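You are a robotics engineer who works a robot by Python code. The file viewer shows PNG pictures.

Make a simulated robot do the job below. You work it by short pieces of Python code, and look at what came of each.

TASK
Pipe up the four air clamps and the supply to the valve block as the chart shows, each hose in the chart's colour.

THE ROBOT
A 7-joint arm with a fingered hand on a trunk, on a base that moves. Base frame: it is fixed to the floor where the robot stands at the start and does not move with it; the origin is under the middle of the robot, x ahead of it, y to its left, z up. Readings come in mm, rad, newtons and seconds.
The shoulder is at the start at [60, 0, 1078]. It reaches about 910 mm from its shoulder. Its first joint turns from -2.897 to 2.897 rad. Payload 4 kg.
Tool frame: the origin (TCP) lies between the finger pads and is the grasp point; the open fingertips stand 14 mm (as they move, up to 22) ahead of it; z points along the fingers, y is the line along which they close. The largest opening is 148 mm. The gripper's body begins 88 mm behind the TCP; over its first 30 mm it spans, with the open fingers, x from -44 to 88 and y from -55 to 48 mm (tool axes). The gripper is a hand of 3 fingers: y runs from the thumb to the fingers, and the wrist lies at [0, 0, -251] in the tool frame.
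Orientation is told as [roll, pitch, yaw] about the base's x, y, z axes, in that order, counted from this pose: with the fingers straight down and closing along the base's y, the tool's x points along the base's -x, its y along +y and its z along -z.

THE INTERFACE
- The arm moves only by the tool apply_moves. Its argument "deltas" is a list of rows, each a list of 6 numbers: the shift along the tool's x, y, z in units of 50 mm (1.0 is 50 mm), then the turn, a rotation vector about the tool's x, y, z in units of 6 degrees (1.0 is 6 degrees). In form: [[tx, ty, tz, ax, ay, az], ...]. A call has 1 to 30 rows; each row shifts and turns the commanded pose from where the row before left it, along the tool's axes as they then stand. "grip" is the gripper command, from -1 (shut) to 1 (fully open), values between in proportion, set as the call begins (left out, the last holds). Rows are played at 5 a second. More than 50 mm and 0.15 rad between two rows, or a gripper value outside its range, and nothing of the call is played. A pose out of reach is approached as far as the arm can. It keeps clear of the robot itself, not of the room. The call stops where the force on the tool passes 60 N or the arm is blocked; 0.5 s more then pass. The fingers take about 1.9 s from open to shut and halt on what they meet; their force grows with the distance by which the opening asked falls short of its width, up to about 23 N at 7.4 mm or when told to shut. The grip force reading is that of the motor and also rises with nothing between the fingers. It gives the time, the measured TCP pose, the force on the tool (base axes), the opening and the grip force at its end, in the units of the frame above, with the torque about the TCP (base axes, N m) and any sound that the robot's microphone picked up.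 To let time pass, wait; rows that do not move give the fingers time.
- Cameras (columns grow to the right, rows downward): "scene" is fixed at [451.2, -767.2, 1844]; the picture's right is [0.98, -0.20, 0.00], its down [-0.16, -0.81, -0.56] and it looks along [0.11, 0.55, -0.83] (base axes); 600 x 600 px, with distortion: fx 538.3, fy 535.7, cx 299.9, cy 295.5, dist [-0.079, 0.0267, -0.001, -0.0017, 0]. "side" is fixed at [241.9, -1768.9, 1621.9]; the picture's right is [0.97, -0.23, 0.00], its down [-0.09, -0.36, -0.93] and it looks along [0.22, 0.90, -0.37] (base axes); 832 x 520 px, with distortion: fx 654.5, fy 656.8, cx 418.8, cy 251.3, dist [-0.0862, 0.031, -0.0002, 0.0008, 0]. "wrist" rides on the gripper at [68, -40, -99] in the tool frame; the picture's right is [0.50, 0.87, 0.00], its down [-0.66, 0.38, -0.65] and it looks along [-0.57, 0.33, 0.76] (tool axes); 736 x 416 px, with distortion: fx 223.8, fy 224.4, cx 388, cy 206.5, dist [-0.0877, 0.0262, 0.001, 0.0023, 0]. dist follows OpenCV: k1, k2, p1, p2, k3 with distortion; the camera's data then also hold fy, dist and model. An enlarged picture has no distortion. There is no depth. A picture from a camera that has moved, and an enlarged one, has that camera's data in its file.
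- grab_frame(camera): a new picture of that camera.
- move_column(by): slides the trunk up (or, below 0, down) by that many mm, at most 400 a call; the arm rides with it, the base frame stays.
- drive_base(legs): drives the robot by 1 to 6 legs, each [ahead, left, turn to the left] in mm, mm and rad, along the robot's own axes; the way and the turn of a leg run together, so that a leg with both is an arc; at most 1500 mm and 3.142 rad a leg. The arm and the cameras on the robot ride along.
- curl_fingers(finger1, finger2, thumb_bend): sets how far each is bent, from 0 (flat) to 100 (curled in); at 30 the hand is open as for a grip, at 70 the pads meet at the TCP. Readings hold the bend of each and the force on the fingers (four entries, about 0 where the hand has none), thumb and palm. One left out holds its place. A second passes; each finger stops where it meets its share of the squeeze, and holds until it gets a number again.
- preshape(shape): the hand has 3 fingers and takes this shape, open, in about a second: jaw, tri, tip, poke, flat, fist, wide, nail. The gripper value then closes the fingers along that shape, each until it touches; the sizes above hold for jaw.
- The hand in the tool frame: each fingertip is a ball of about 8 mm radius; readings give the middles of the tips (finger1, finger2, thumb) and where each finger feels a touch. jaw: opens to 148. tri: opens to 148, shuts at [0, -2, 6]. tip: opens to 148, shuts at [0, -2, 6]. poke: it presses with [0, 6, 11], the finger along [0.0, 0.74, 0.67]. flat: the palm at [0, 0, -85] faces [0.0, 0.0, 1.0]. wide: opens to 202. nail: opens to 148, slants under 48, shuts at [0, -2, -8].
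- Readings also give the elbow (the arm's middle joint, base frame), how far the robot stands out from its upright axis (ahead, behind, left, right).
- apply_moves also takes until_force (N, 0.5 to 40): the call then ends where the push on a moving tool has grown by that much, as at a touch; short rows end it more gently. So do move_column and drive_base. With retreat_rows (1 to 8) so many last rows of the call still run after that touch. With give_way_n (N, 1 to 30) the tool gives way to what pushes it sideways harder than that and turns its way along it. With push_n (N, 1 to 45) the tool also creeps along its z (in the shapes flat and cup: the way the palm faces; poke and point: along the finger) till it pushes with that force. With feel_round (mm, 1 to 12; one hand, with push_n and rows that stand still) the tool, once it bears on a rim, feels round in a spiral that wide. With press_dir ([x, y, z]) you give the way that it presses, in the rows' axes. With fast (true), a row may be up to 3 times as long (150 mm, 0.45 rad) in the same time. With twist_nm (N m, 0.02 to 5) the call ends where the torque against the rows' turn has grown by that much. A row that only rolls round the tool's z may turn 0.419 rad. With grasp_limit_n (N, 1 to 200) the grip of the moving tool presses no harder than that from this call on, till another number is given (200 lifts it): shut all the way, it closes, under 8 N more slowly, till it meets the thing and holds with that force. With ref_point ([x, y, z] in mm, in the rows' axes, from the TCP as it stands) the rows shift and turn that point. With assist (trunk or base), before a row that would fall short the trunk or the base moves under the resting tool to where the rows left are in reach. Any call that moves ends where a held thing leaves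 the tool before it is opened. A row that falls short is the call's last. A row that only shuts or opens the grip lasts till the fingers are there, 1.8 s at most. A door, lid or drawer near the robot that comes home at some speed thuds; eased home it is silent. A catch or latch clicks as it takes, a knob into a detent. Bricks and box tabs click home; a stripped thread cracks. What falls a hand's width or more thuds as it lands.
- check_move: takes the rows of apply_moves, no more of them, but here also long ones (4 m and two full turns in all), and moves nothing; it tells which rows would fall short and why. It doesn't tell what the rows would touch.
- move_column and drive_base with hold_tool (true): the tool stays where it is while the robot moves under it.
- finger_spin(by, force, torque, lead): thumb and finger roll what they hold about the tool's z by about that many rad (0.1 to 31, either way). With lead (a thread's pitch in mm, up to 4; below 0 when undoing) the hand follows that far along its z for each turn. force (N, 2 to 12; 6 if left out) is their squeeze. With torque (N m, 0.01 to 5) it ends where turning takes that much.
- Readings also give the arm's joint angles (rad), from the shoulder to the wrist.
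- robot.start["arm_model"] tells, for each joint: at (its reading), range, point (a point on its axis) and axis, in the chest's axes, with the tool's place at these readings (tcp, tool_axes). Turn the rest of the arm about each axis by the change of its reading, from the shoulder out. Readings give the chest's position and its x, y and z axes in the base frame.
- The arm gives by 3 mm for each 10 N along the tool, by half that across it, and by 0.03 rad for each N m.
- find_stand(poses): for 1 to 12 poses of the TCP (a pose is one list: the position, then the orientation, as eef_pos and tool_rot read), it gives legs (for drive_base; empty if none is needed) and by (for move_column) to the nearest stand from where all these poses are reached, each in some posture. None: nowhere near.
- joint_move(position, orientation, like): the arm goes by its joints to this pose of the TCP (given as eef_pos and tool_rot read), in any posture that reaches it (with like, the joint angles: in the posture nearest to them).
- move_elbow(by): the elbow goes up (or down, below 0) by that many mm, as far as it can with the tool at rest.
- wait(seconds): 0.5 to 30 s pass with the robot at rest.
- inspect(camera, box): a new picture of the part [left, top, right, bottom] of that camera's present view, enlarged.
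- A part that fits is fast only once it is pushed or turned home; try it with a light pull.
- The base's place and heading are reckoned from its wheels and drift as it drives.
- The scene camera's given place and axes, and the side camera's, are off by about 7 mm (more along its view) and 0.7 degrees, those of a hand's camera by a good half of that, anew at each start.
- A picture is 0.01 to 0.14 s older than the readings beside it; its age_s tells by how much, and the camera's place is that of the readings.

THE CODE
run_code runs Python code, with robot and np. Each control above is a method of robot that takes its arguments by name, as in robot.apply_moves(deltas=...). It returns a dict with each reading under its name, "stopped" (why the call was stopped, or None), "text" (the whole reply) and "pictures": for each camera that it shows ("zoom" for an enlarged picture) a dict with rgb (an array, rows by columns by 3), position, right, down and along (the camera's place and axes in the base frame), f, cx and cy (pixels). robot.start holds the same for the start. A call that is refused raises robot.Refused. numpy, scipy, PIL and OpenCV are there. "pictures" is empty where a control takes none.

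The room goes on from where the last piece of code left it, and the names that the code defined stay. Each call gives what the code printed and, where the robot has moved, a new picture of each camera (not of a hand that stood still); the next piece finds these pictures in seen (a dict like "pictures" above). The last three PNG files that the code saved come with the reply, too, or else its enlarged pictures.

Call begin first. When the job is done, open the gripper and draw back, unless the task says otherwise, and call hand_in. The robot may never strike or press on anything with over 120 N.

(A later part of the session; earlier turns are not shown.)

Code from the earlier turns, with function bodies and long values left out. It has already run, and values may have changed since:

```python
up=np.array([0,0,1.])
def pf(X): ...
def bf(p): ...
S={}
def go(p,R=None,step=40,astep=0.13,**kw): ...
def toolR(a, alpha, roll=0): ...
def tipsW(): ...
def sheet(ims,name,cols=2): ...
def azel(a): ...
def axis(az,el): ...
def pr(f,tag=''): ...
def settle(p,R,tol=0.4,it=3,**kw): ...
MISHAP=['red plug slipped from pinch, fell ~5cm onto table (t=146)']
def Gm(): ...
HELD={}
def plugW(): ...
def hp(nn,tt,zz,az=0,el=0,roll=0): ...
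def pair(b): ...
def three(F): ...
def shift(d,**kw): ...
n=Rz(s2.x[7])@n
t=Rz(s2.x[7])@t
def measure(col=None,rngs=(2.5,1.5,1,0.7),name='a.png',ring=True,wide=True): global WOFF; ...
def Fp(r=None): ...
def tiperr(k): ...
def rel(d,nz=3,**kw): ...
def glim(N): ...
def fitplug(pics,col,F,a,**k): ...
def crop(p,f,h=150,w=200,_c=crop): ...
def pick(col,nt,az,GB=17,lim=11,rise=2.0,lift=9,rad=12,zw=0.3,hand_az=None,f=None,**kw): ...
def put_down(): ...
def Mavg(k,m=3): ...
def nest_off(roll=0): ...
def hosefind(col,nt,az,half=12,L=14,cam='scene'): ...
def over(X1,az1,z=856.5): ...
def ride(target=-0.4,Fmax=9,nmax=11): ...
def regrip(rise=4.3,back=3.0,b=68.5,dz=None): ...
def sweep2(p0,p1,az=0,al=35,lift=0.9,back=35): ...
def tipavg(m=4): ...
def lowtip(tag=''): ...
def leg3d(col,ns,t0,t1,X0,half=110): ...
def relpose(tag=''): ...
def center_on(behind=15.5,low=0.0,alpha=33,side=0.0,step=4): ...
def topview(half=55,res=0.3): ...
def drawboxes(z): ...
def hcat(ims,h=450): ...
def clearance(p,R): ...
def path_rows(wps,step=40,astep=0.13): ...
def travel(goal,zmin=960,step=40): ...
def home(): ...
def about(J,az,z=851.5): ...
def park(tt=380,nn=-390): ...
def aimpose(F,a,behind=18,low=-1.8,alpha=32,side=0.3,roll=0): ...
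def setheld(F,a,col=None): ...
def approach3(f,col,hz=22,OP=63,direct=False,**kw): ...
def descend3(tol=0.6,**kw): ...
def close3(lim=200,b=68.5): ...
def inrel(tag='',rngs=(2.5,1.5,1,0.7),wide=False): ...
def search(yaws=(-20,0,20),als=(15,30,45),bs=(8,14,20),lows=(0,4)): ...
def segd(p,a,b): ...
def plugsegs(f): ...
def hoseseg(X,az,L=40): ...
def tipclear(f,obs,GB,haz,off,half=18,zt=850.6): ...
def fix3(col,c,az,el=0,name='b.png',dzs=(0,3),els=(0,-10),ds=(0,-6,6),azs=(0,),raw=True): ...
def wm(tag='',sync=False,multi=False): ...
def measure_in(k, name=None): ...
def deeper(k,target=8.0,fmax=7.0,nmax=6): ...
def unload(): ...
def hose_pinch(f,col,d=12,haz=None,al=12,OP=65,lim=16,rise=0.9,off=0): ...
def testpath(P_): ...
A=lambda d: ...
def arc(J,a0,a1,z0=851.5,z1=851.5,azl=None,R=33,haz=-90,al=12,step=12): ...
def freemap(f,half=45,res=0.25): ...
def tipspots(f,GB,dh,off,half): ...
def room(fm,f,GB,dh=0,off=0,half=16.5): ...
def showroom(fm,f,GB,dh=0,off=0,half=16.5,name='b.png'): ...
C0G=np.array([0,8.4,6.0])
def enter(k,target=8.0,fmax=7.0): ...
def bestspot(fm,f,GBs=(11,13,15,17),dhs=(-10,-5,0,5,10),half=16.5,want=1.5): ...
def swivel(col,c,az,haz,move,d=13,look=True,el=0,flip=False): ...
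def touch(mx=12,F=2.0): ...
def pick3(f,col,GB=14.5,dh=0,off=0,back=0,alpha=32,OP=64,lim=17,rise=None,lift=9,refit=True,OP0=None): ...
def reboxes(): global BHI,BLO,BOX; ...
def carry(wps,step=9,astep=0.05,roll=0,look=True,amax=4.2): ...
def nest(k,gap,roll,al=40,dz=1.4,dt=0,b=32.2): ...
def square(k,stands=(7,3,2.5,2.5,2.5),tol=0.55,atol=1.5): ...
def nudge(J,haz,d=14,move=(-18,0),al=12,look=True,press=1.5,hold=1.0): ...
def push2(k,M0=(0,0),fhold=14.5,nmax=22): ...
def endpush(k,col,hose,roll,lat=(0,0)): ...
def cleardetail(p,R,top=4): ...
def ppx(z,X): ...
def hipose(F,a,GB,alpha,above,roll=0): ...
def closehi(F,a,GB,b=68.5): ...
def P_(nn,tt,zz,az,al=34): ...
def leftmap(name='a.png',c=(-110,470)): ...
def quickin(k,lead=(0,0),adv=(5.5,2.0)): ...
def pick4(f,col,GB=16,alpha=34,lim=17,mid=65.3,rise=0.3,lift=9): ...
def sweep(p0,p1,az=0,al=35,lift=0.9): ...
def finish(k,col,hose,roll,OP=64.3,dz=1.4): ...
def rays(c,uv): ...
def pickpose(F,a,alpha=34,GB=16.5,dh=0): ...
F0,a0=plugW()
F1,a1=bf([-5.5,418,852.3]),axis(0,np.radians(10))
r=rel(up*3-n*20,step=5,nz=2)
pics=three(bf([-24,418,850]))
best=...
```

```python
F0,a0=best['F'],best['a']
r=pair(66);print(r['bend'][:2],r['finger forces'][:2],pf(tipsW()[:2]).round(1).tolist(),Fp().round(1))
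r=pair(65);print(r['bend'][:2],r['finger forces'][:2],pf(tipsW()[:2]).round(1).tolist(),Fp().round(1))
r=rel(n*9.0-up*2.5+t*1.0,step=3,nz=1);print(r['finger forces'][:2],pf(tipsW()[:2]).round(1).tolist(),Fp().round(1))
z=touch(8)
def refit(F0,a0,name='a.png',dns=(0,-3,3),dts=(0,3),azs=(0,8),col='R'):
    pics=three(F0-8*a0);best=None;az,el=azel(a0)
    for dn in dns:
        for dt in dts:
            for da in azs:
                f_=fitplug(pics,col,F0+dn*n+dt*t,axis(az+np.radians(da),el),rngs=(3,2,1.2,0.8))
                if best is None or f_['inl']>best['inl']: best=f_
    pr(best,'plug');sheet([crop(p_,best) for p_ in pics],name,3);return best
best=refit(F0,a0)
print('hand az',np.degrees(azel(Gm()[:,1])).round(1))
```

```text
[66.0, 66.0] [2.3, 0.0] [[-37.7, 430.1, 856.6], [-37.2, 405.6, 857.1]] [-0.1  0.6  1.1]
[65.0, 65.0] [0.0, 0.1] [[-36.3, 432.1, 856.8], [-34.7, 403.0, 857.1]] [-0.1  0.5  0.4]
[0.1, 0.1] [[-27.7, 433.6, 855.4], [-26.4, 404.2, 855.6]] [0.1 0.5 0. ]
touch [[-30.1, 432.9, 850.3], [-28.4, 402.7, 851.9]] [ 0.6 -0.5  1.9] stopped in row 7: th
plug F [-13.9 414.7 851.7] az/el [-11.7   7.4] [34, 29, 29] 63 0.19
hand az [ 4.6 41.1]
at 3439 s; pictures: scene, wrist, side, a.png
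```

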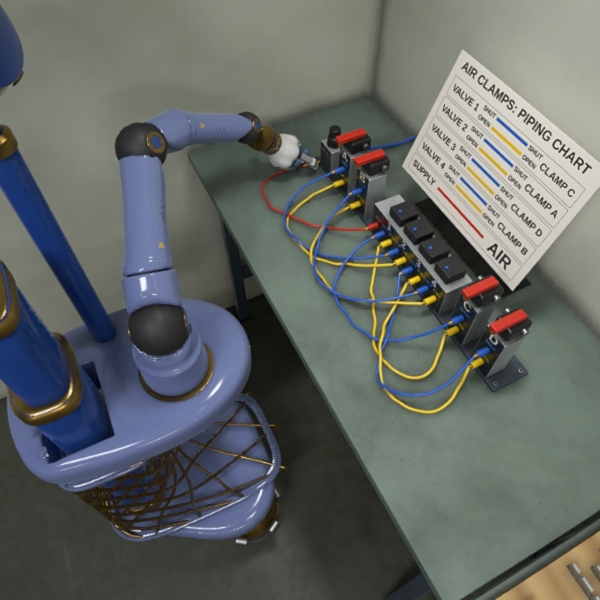

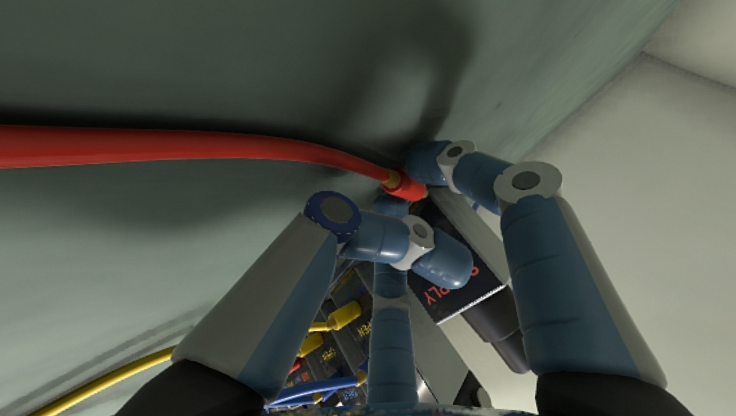

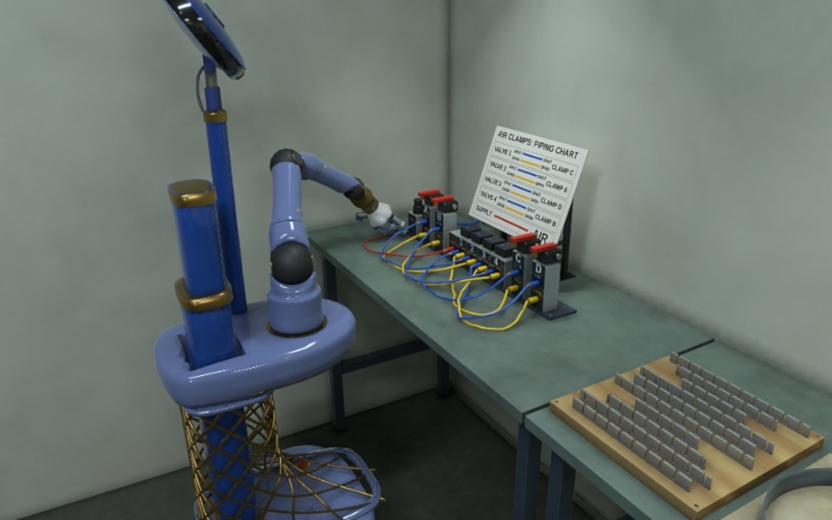

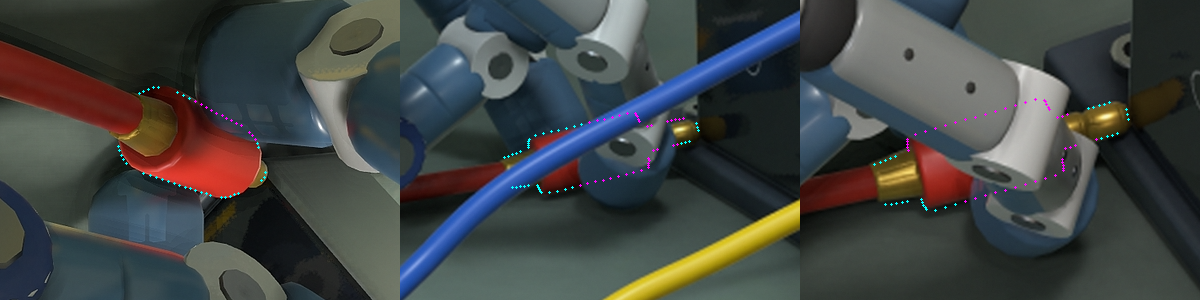

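```python
F0,a0=best['F'],best['a']
shift(up*1.5)
G=toolR(axis(np.radians(-9),0),40);c=(F0-15*a0)*[1,1,0]+up*853.0
r=go(c-G@C0G,G,step=3,astep=0.04);print(r['stopped']);settle(c-G@C0G,G,tol=0.6,it=2)
print(pf(tipsW()[:2]).round(1).tolist(),S['r']['finger forces'][:2],Fp().round(1))
z=touch(8)
best=refit(F0,a0,dns=(0,-3),dts=(0,2),azs=(0,5))
T=np.mean([pf(tipsW()[:2]) for i in range(1)],0);print(T.round(1))
```

```text
None
[[-26.0, 430.5, 854.9], [-30.3, 400.9, 854.9]] [0.2, 0.1] [ 0.5  0.4 -0.1]
touch [[-26.9, 432.5, 850.6], [-30.9, 403.4, 849.9]] [ 0.2 -0.4  4.4] stopped in row 7: th
plug F [-13.4 414.7 851. ] az/el [-12.4   6.8] [38, 33, 37] 88 0.14
[[-26.9 432.5 850.6]
 [-30.9 403.4 849.9]]
at 3446 s; pictures: scene, wrist, side, a.png
```

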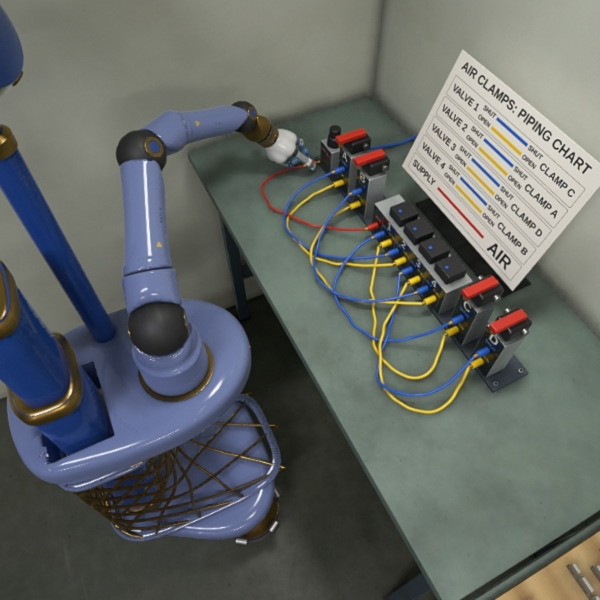

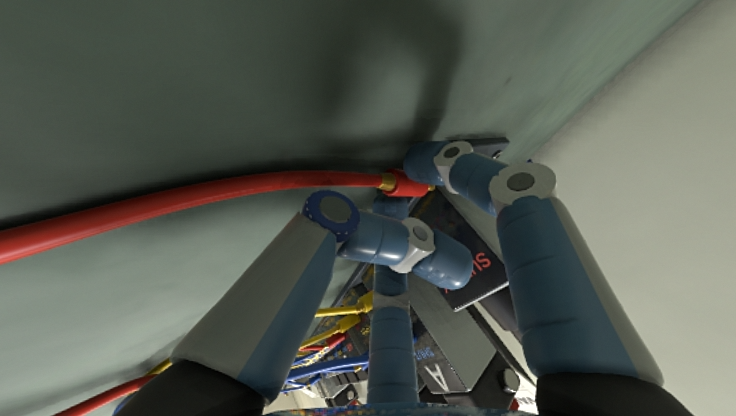

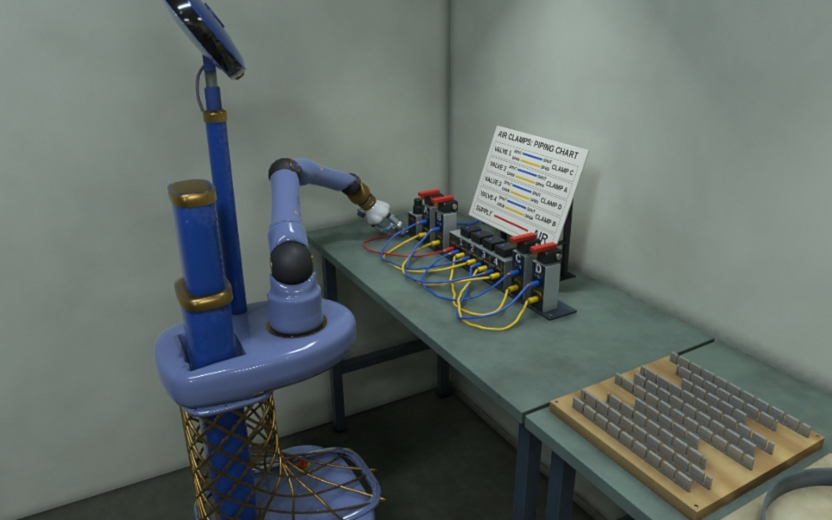

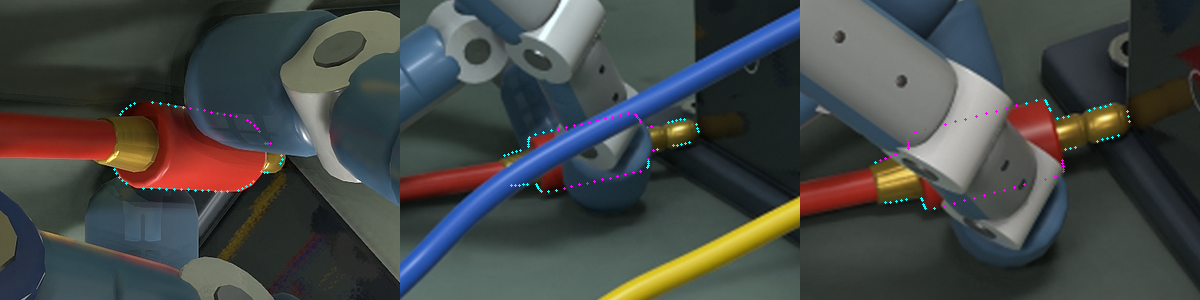

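```python
F0,a0=best['F'],best['a']
glim(17);shift(up*1.9);print(pf(tipsW()[:2]).round(1).tolist(),Fp().round(1))
closehi(F0,a0,15.5)
print(pf(tipsW()[:2]).round(1).tolist())
r=rel(up*1.5-n*1.0,step=2,nz=1);print(r['stopped'],r['bend'][:2],r['finger forces'][:2],Fp().round(1))
r=pair(68.5);print(r['bend'][:2],r['finger forces'][:2],Fp().round(1))
wm('up',multi=True,sync=True)
f=measure()
```

```text
[[-25.9, 433.4, 851.9], [-32.9, 400.9, 850.9]] [ 0.2  0.7 -0.3]
bend [67.0, 66.0] ff [9.1, 8.6] gap 24.7 F [ 0.7 -0.1  2.4]
held behind 14.8 above 0.5 yaw 0.7 alpha 31.7 inl 36 c [0. 6. 7.] gap 24.7 ff [9.1, 8.6] F [ 0.7 -0.1  2.4]
[[-27.3, 430.0, 851.4], [-31.1, 405.6, 851.0]]
None [67.0, 66.0] [8.8, 8.0] [0.2 0.4 1.4]
[64.0, 69.0] [5.7, 4.2] [-0.2 -0.2  1.4]
up behind 15.0 above 0.3 yaw -7.4 alpha 33.2 inl 30 c [3. 6. 6.] gap 24.9 ff [5.7, 4.2] F [-0.2 -0.2  1.4]
held F [-14.6 415.6 850.5] az/el [-18.    5.8] [38, 42, 38] 100 0.1
   tip [ -1.4 411.3 852. ] yaw/alpha [-8.8 33.9] pinch behind 16.0 side -0.2 above 1.9 woff [0. 0. 0.]
at 3450 s; pictures: scene, wrist, side, a.png
```

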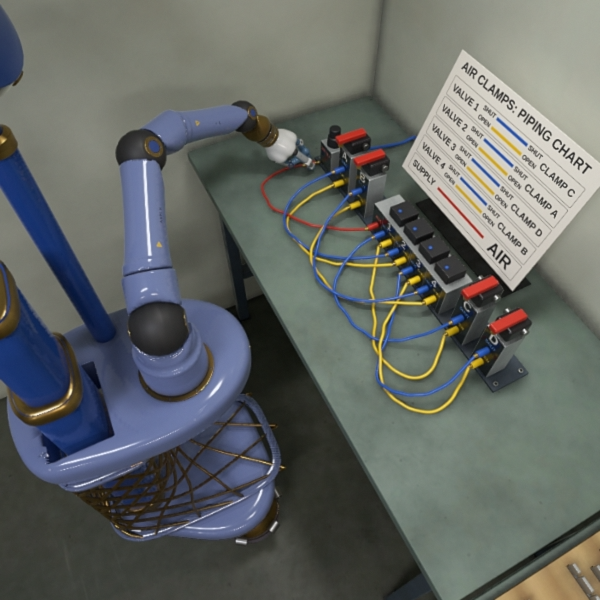

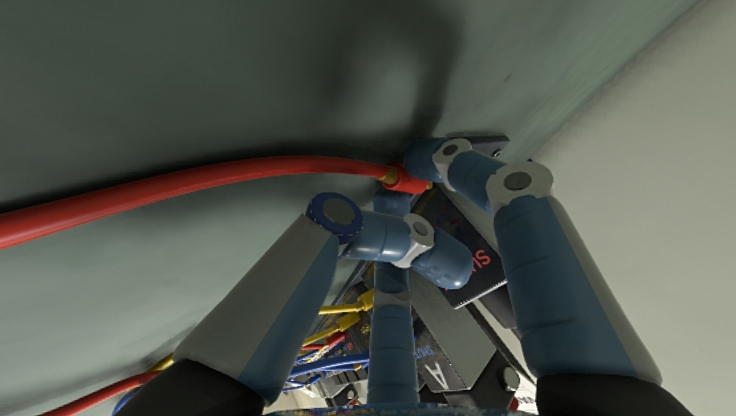

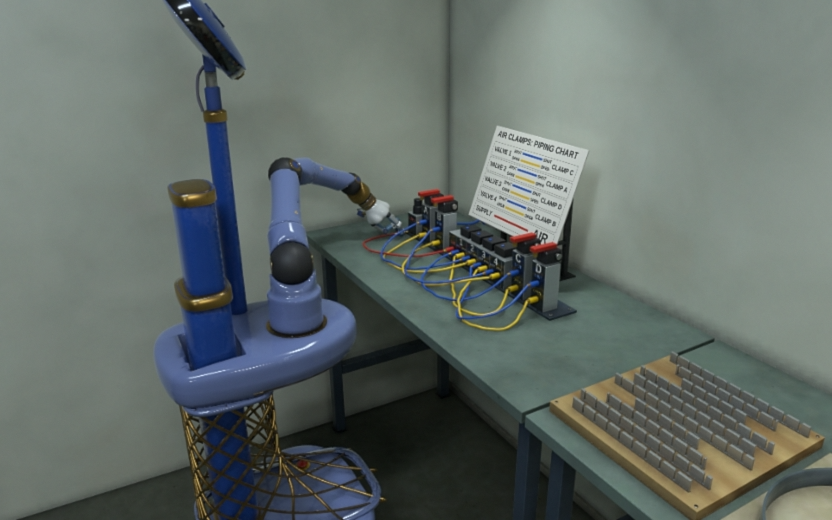

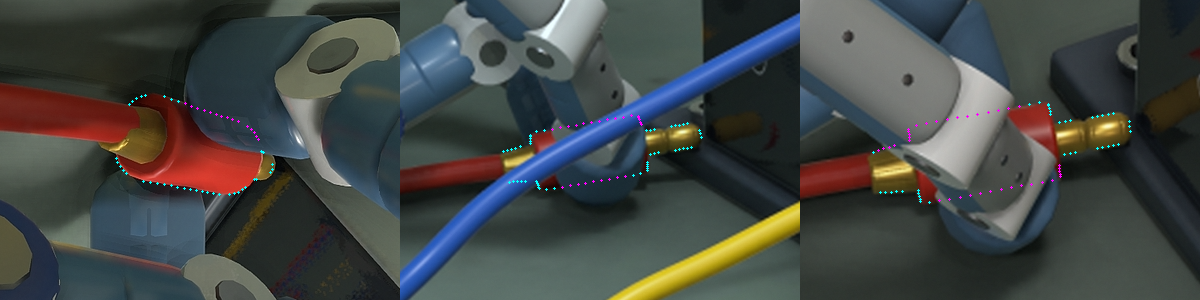

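```python
r=rel(n*1.0-up*0.5,step=2,nz=1);S['holding']=False
F0,a0=plugW()
r=pair(65);print(r['bend'][:2],r['finger forces'][:2],pf(tipsW()[:2]).round(1).tolist(),Fp().round(1))
z=touch(6)
best=refit(F0,a0,dns=(0,-3),dts=(0,2),azs=(0,5))
```

```text
[64.0, 65.0] [0.3, 0.0] [[-23.3, 433.2, 853.2], [-29.1, 402.0, 853.7]] [0.1 0.5 0.1]
touch [[-27.4, 433.7, 848.4], [-31.7, 402.7, 849.2]] [ 0.4 -0.3  2. ] stopped in row 5: th
plug F [-15.6 415.5 851.8] az/el [-14.3   7.6] [42, 34, 35] 85 0.16
at 3454 s; pictures: scene, wrist, side, a.png
```

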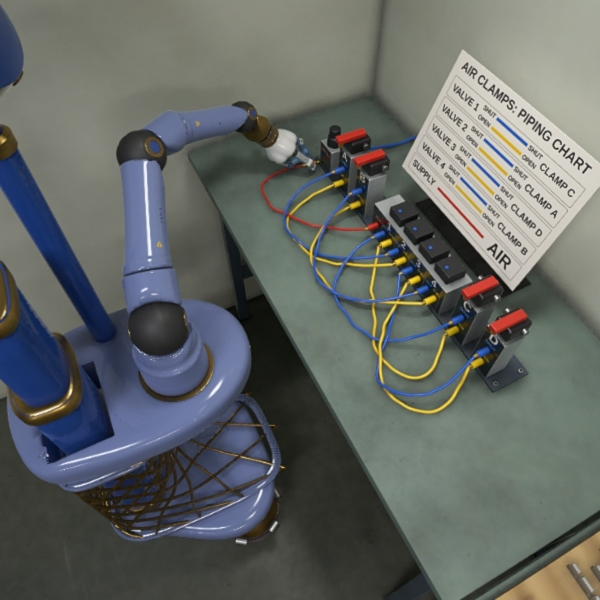

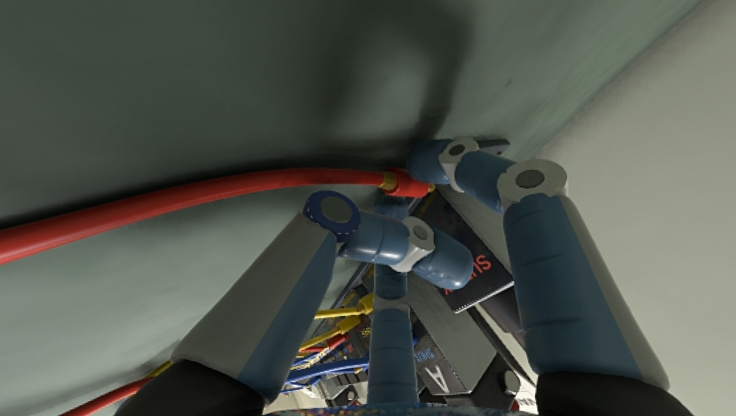

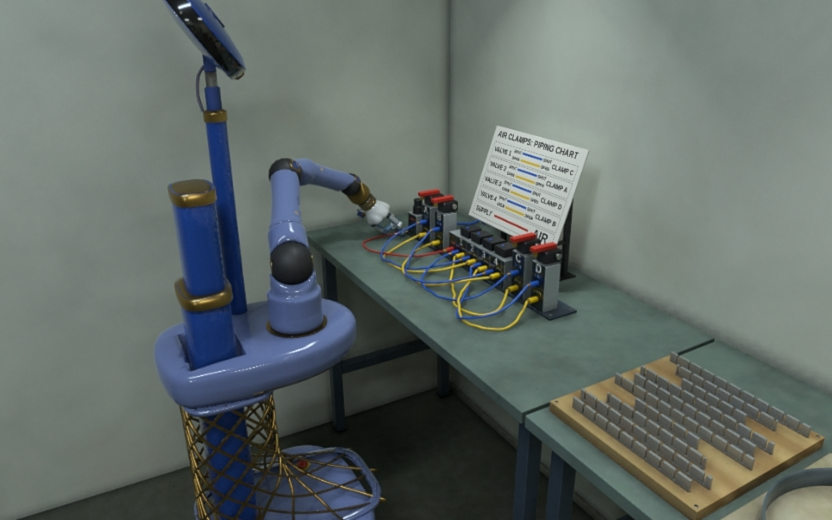

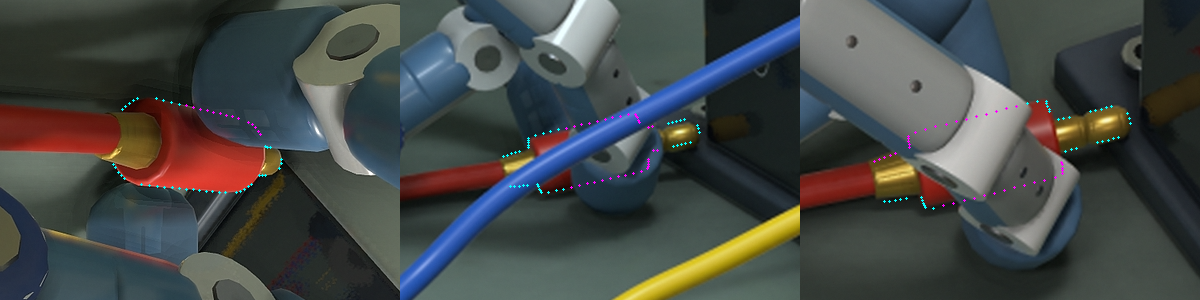

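```python
F0,a0=best['F'],best['a']
shift(up*1.7-n*0.6+t*0.6)
pair(64);r=pair(65);print(r['bend'][:2],r['finger forces'][:2],pf(tipsW()[:2]).round(1).tolist(),Fp().round(1))
glim(17)
closehi(F0,a0,15)
print(pf(tipsW()[:2]).round(1).tolist())
r=rel(up*4-n*1.0,step=2,nz=1);print(r['stopped'],r['bend'][:2],r['finger forces'][:2],Fp().round(1))
wm('up',multi=True,sync=True)
f=measure()
```

```text
[66.0, 65.0] [0.1, 0.0] [[-27.6, 432.1, 850.9], [-31.1, 403.7, 851.5]] [0.3 0.3 0.2]
bend [66.0, 67.0] ff [7.7, 7.1] gap 25.6 F [-0.2  0.1  2.8]
held behind 15.7 above 1.0 yaw -2.7 alpha 31.6 inl 34 c [0. 6. 7.] gap 25.6 ff [7.7, 7.1] F [-0.2  0.1  2.8]
[[-27.2, 430.9, 850.2], [-33.1, 406.1, 850.8]]
None [67.0, 67.0] [5.9, 5.8] [ 0.5  0.4 -0.3]
up behind 15.7 above 0.5 yaw -2.7 alpha 32.5 inl 31 c [-1.  4.  8.] gap 25.2 ff [5.9, 5.8] F [ 0.5  0.4 -0.3]
held F [-16.7 415.9 850.7] az/el [-13.1   5.7] [35, 37, 40] 100 0.1
   tip [ -3.1 412.8 852.1] yaw/alpha [-3.9 34.1] pinch behind 15.5 side -1.3 above 3.0 woff [0. 0. 0.]
at 3460 s; pictures: scene, wrist, side, a.png
```

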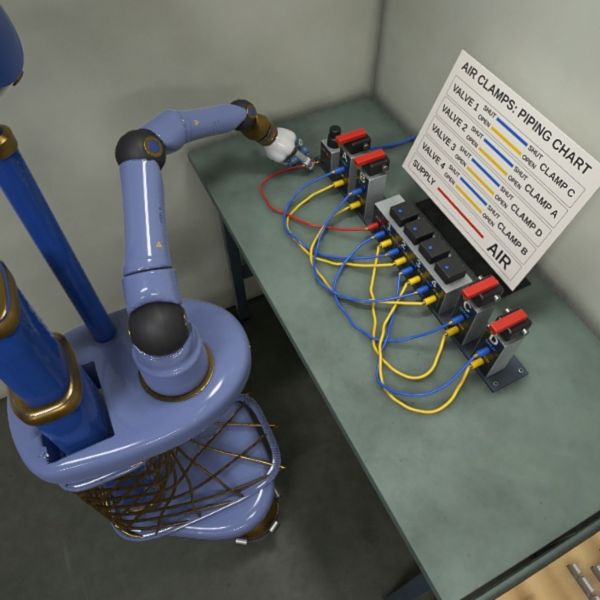

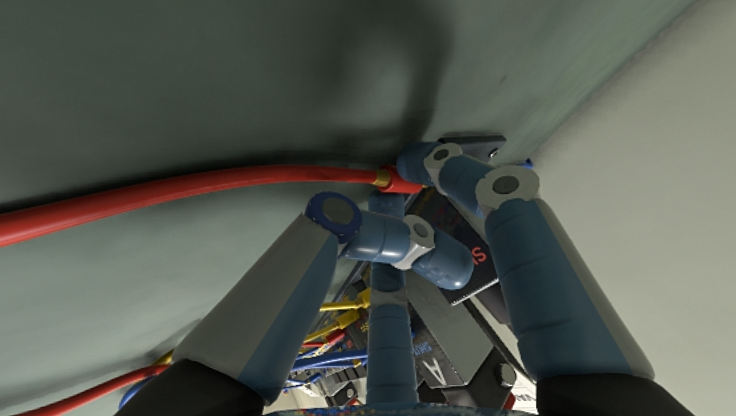

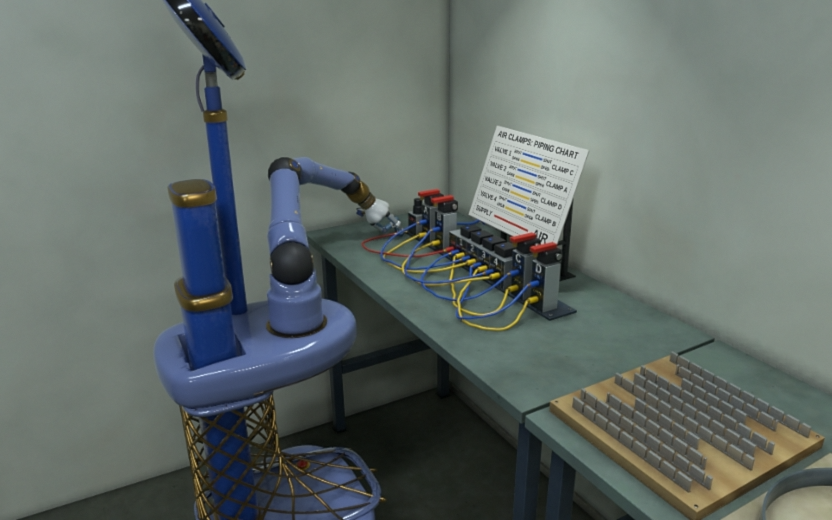

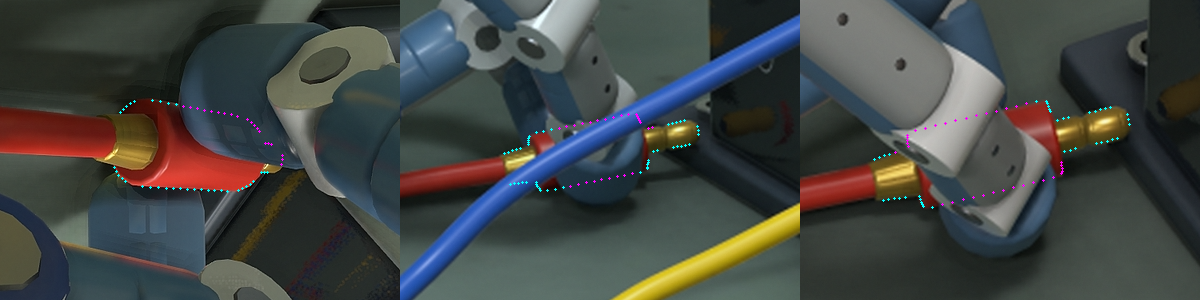

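```python
r=go(*hp(-16,419,855,-8,7),step=3,astep=0.04);print(r['stopped'],r['finger forces'][:2],Fp().round(1))
r=go(*hp(-6.0,419,854.8,-6,8),step=3,astep=0.04);print(r['stopped'],r['finger forces'][:2],Fp().round(1))
r=rel(-up*2.0,step=2,nz=2);print(r['stopped'],r['finger forces'][:2],Fp().round(1))
f=measure()
```

```text
None [5.8, 5.9] [ 0.7  0.5 -0.2]
None [5.8, 5.8] [ 0.3 -0.1  0.2]
None [5.8, 5.6] [ 0.1 -0.1 -0.6]
held F [ -6.1 420.2 853.2] az/el [-5.8  7.7] [33, 30, 37] 79 0.11
   tip [  7.7 418.8 855.1] yaw/alpha [-4.  34.4] pinch behind 16.5 side -2.3 above -0.1 woff [0. 0. 0.]
at 3463 s; pictures: scene, wrist, side, a.png
```

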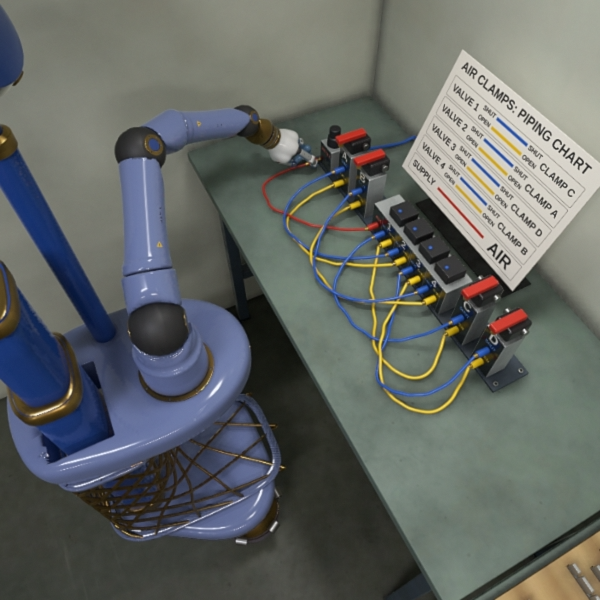

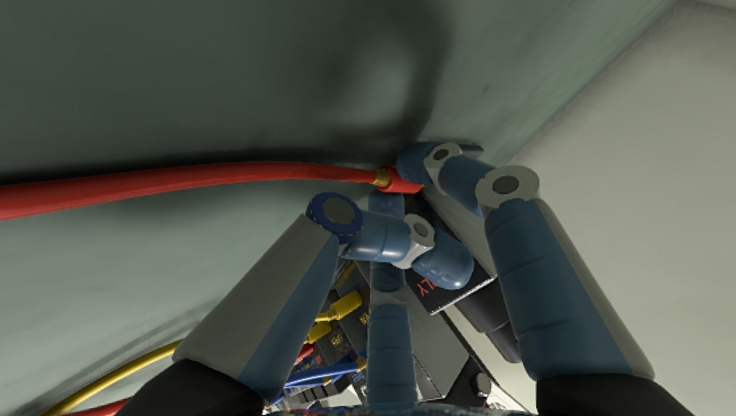

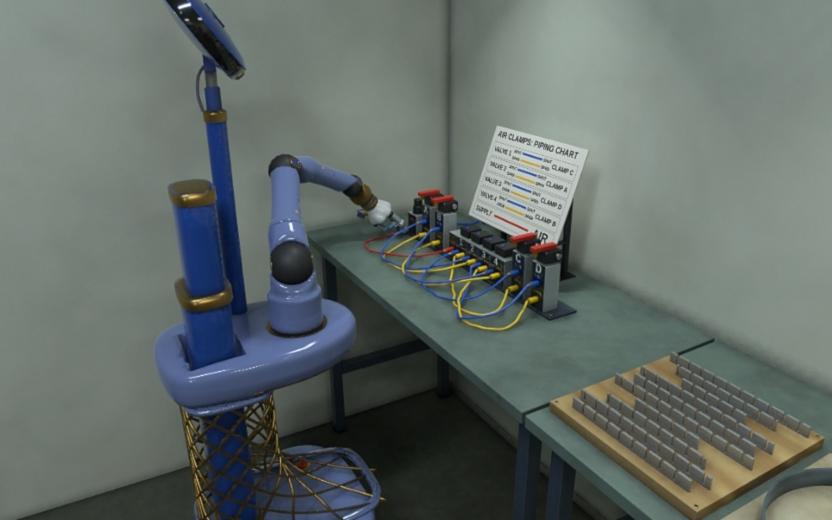

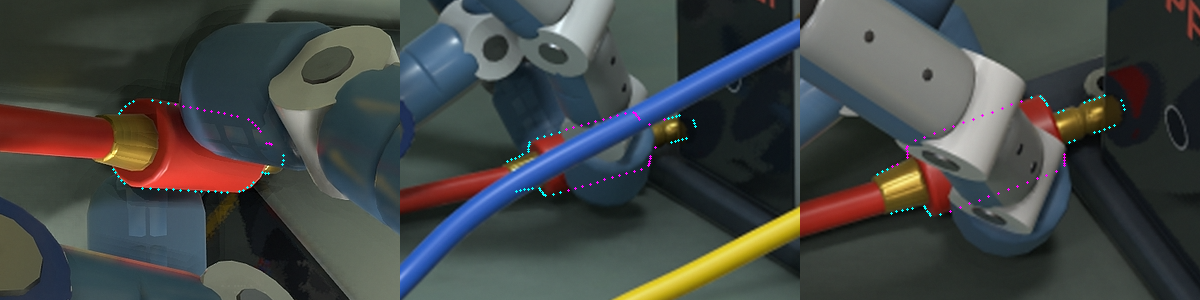

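```python
F0,a0=plugW();S['holding']=False
r=pair(64.5);r=pair(65);print(r['bend'][:2],r['finger forces'][:2],pf(tipsW()[:2]).round(1).tolist(),Fp().round(1))
z=touch(7)
best=refit(F0,a0,dns=(0,-3),dts=(0,2),azs=(0,5))
print('hand az/lean',np.degrees(azel(Gm()[:,1])).round(1))
T=[]
for i in range(4): rel(up*0.001,nz=1);T.append(pf(tipsW()[:2]))
print(np.mean(T,0).round(1).tolist(),Fp().round(1),S['r']['bend'])
```

```text
[64.0, 65.0] [0.1, 0.1] [[-19.6, 435.3, 855.7], [-21.1, 404.9, 855.6]] [0.1 0.4 0.4]
touch [[-19.3, 434.8, 851.5], [-20.8, 404.4, 851.4]] [-0.4  0.3  1.3] NO TOUCH
plug F [ -5.7 418.3 853. ] az/el [-8.1  8.7] [25, 19, 26] 43 0.22
hand az/lean [-1.4 42.2]
[[-20.4, 436.7, 850.9], [-21.8, 405.8, 850.9]] [0.  0.1 0.5] [64.0, 66.0, 100.0]
at 3472 s; pictures: scene, wrist, side, a.png
```

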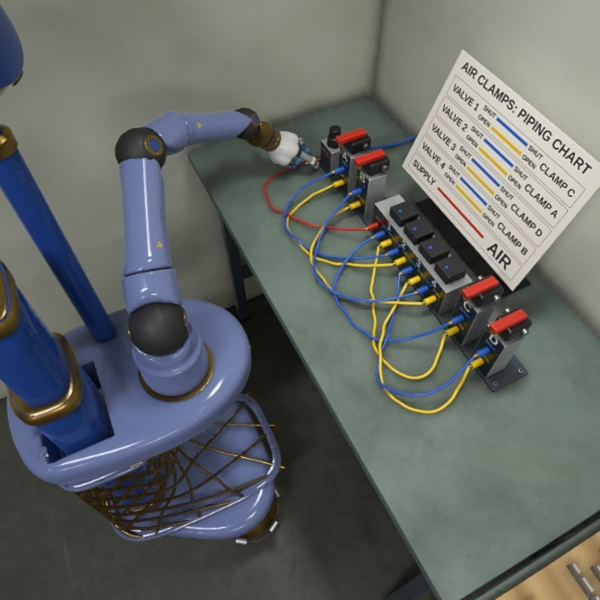

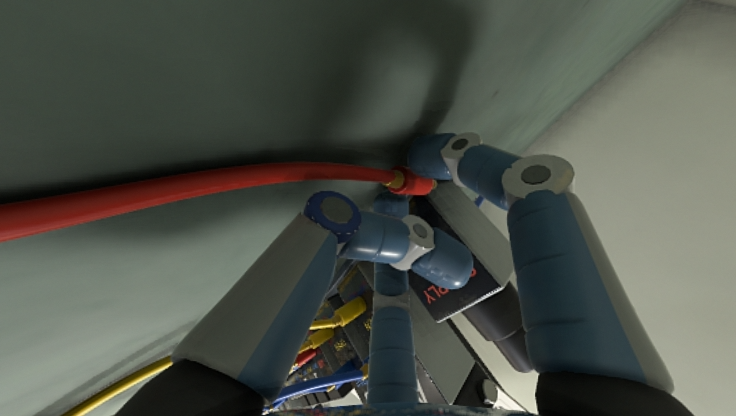

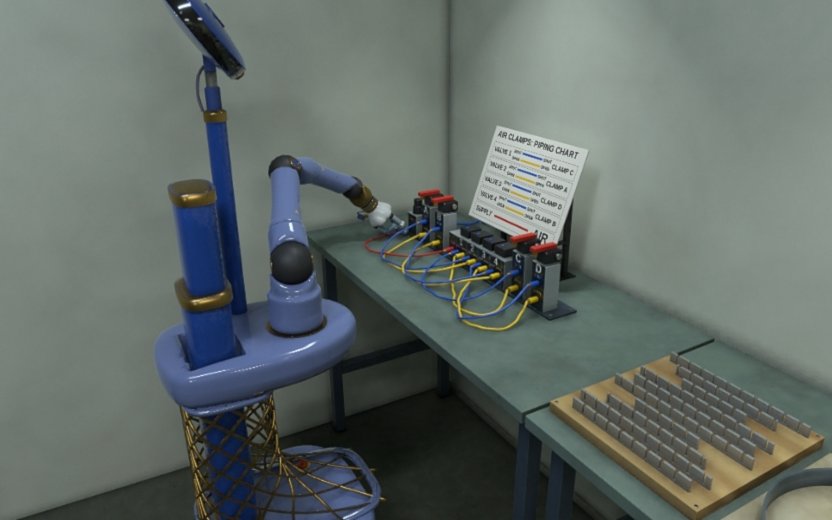

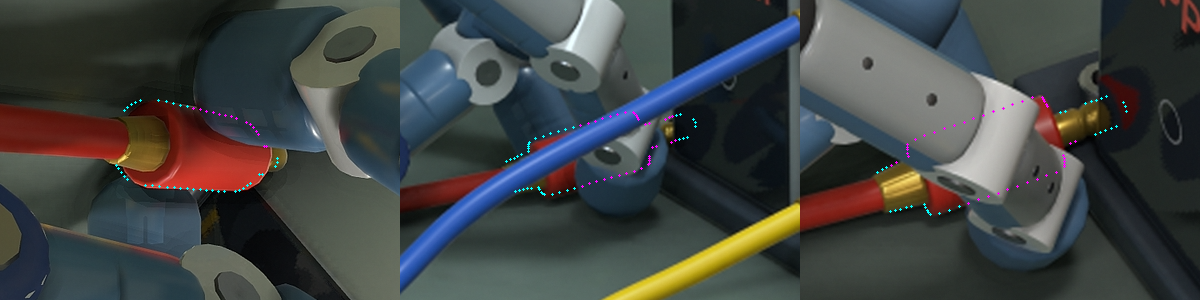

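```python
F0,a0=bf([-5.5,418.5,852.6]),axis(np.radians(-6),np.radians(10))
shift(up*1.5-t*0.3)
r=pair(63.8);print(r['bend'][:2],r['finger forces'][:2],pf(tipsW()[:2]).round(1).tolist(),Fp().round(1))
glim(17)
closehi(F0,a0,15)
print(pf(tipsW()[:2]).round(1).tolist())
r=rel(up*5-n*1.0,step=2,nz=1);print(r['stopped'],r['bend'][:2],r['finger forces'][:2],Fp().round(1))
wm('up',multi=True,sync=True)
f=measure()
```

```text
STOPPED stopped in row 1: the held thing left the tool; the commanded pose is now the measured one
[64.0, 63.0] [0.1, 0.0] [[-18.0, 435.3, 853.5], [-18.8, 401.6, 853.9]] [-0.   0.1  0. ]
bend [66.0, 66.0] ff [6.6, 6.8] gap 23.5 F [0.6 0.5 1.2]
held behind 14.8 above 0.1 yaw -0.9 alpha 33.2 inl 34 c [0. 6. 7.] gap 23.5 ff [6.6, 6.8] F [0.6 0.5 1.2]
[[-21.1, 430.9, 850.9], [-21.8, 407.4, 851.2]]
None [66.0, 67.0] [6.8, 6.5] [ 0.3 -0.1 -0.5]
up behind 14.8 above -0.3 yaw -2.6 alpha 35.1 inl 34 c [1. 5. 7.] gap 24.6 ff [6.8, 6.5] F [ 0.3 -0.1 -0.5]
held F [ -6.5 419.5 855.2] az/el [-4.9  7.1] [33, 26, 32] 77 0.12
   tip [  7.3 418.3 856.9] yaw/alpha [-3.  35.1] pinch behind 15.7 side -1.2 above 1.8 woff [0. 0. 0.]
at 3479 s; pictures: scene, wrist, side, a.png
```

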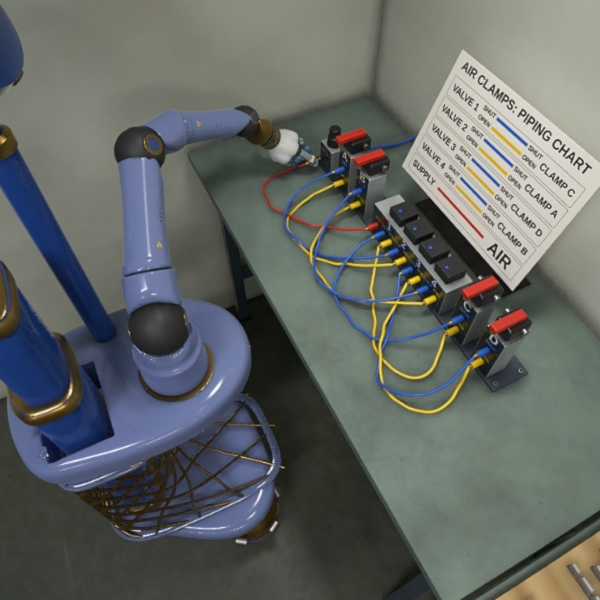

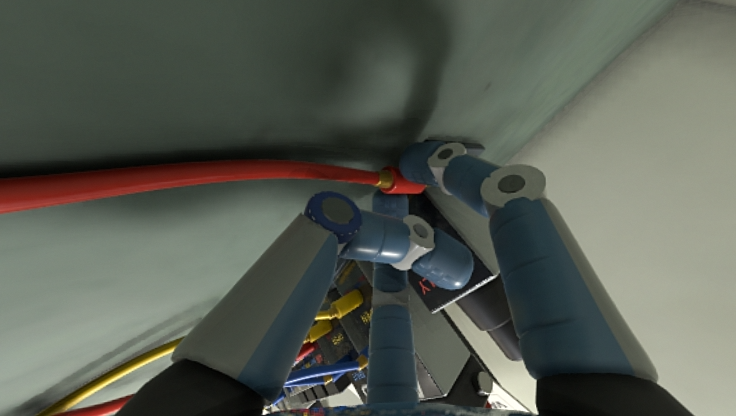

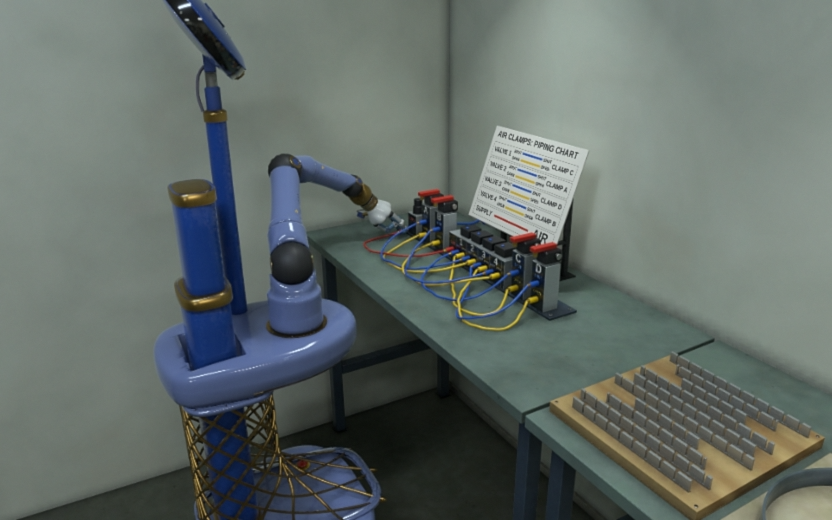

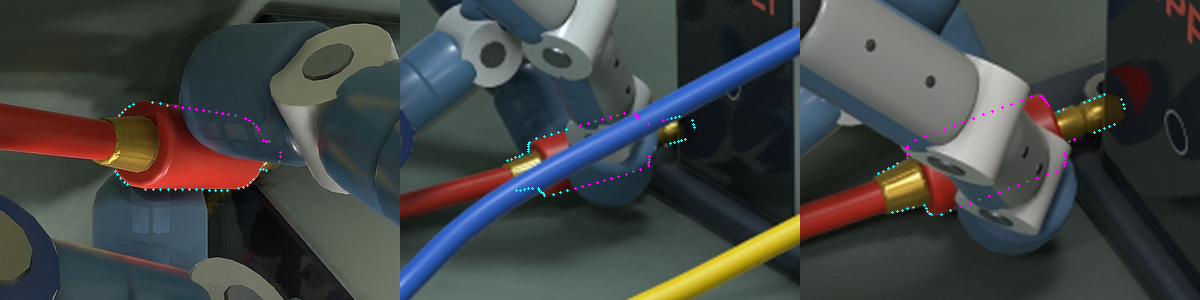

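```python
r=go(*hp(-26,419.5,860,-4,5),step=5,astep=0.04);print(r['stopped'],r['finger forces'][:2],Fp().round(1));wm('back',sync=True)
carry([(-27,405,874,0),(-27,385,880,0),(-27,372,880,0),(-24,385.7,879.3,0)],step=6)
f=measure();print(tiperr('SUP').round(1))
```

```text
None [6.7, 6.5] [ 0.4  0.3 -0.6]
back behind 15.3 above 0.2 yaw -2.3 alpha 34.0 inl 31 c [1. 5. 7.] gap 24.6 ff [6.7, 6.5] F [ 0.4  0.3 -0.6]
[-27, 405, 874, 0] behind 15.7 above 0.7 yaw -4.9 alpha 31.9 inl 29 c [1. 6. 7.] gap 24.3 ff [6.7, 6.7] F [ 0.5  0.5 -0.9]
[-27, 385, 880, 0] behind 14.9 above 2.5 yaw -7.5 alpha 29.6 inl 31 c [1. 6. 6.] gap 25.0 ff [6.3, 6.0] F [0.1 0.8 0.1]
[-27, 372, 880, 0] behind 15.1 above 2.4 yaw -9.1 alpha 29.8 inl 23 c [1. 6. 6.] gap 25.0 ff [6.3, 5.8] F [-0.3 -0.2 -1. ]
[-24, 386, 879, 0] behind 14.6 above 2.4 yaw -9.2 alpha 28.9 inl 32 c [1. 6. 6.] gap 25.0 ff [6.2, 5.8] F [ 0.3  1.5 -0.2]
held F [-22.3 385.3 877.7] az/el [-0.7  1.5] [38, 26, 32] 78 0.13
   tip [ -8.3 385.1 878.1] yaw/alpha [-9.7 28.5] pinch behind 15.7 side 0.5 above 3.6 woff [0. 0. 0.]
[-8.3 -0.6 -0.5]
at 3486 s; pictures: scene, wrist, side, a.png
```

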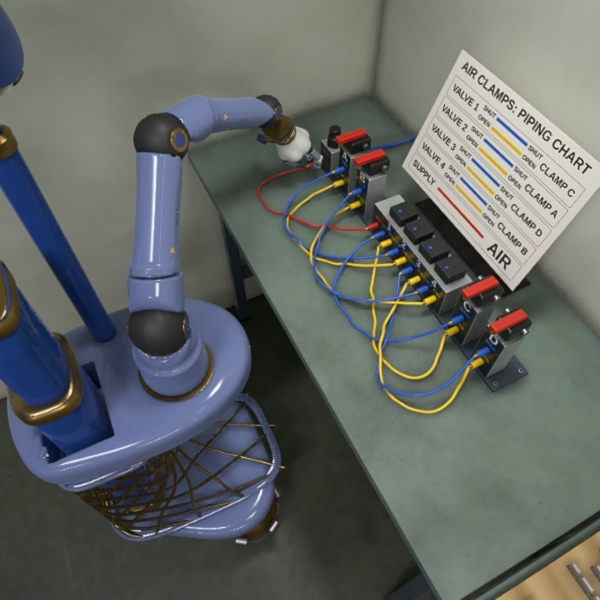

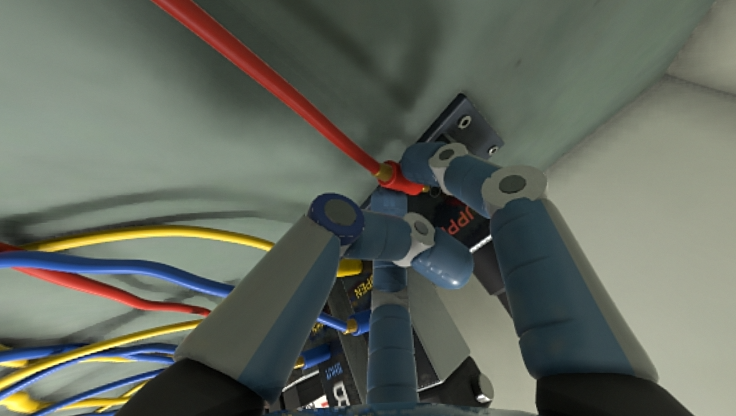

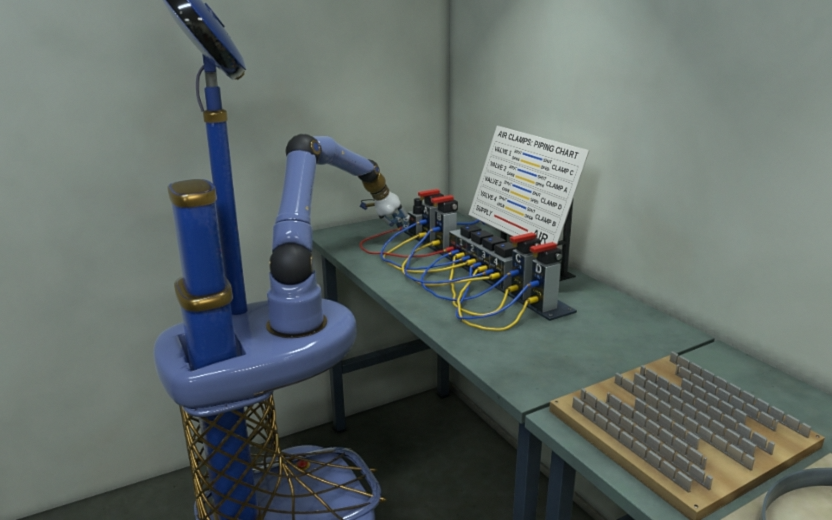

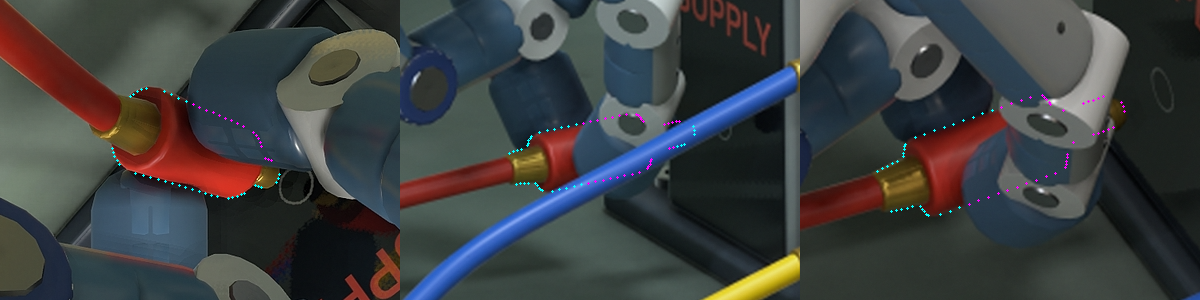

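```python
e=square('SUP',stands=(3,2.5,2.5))
print(e.round(1),S['r']['finger forces'][:2],Fp().round(1))
sheet([crop(p_,HELD['f']) for p_ in HELD['pics']],'a.png',3)
```

```text
held F [-17.2 385.1 878.3] az/el [-0.3  0.2] [38, 25, 33] 82 0.12
   tip [ -3.2 385.  878.4] yaw/alpha [-10.   28.2] pinch behind 15.1 side -0.3 above 4.6 woff [0. 0. 0.]
   err [-3.2 -0.7 -0.2]
held F [-16.7 385.2 878.6] az/el [-0.4  0.4] [38, 25, 33] 81 0.11
   tip [ -2.7 385.1 878.7] yaw/alpha [-10.1  28.1] pinch behind 15.7 side -0.4 above 4.5 woff [0. 0. 0.]
   err [-2.7 -0.6  0.2]
held F [-17.  385.8 878. ] az/el [-0.3  0.3] [38, 25, 33] 81 0.12
   tip [ -3.  385.8 878. ] yaw/alpha [-9.9 28.2] pinch behind 15.6 side -0.4 above 4.5 woff [0. 0. 0.]
   err [-3.   0.  -0.5]
[-3.   0.  -0.5] [6.2, 5.6] [ 0.1  0.2 -0.2]
at 3489 s; pictures: scene, wrist, side, a.png
```

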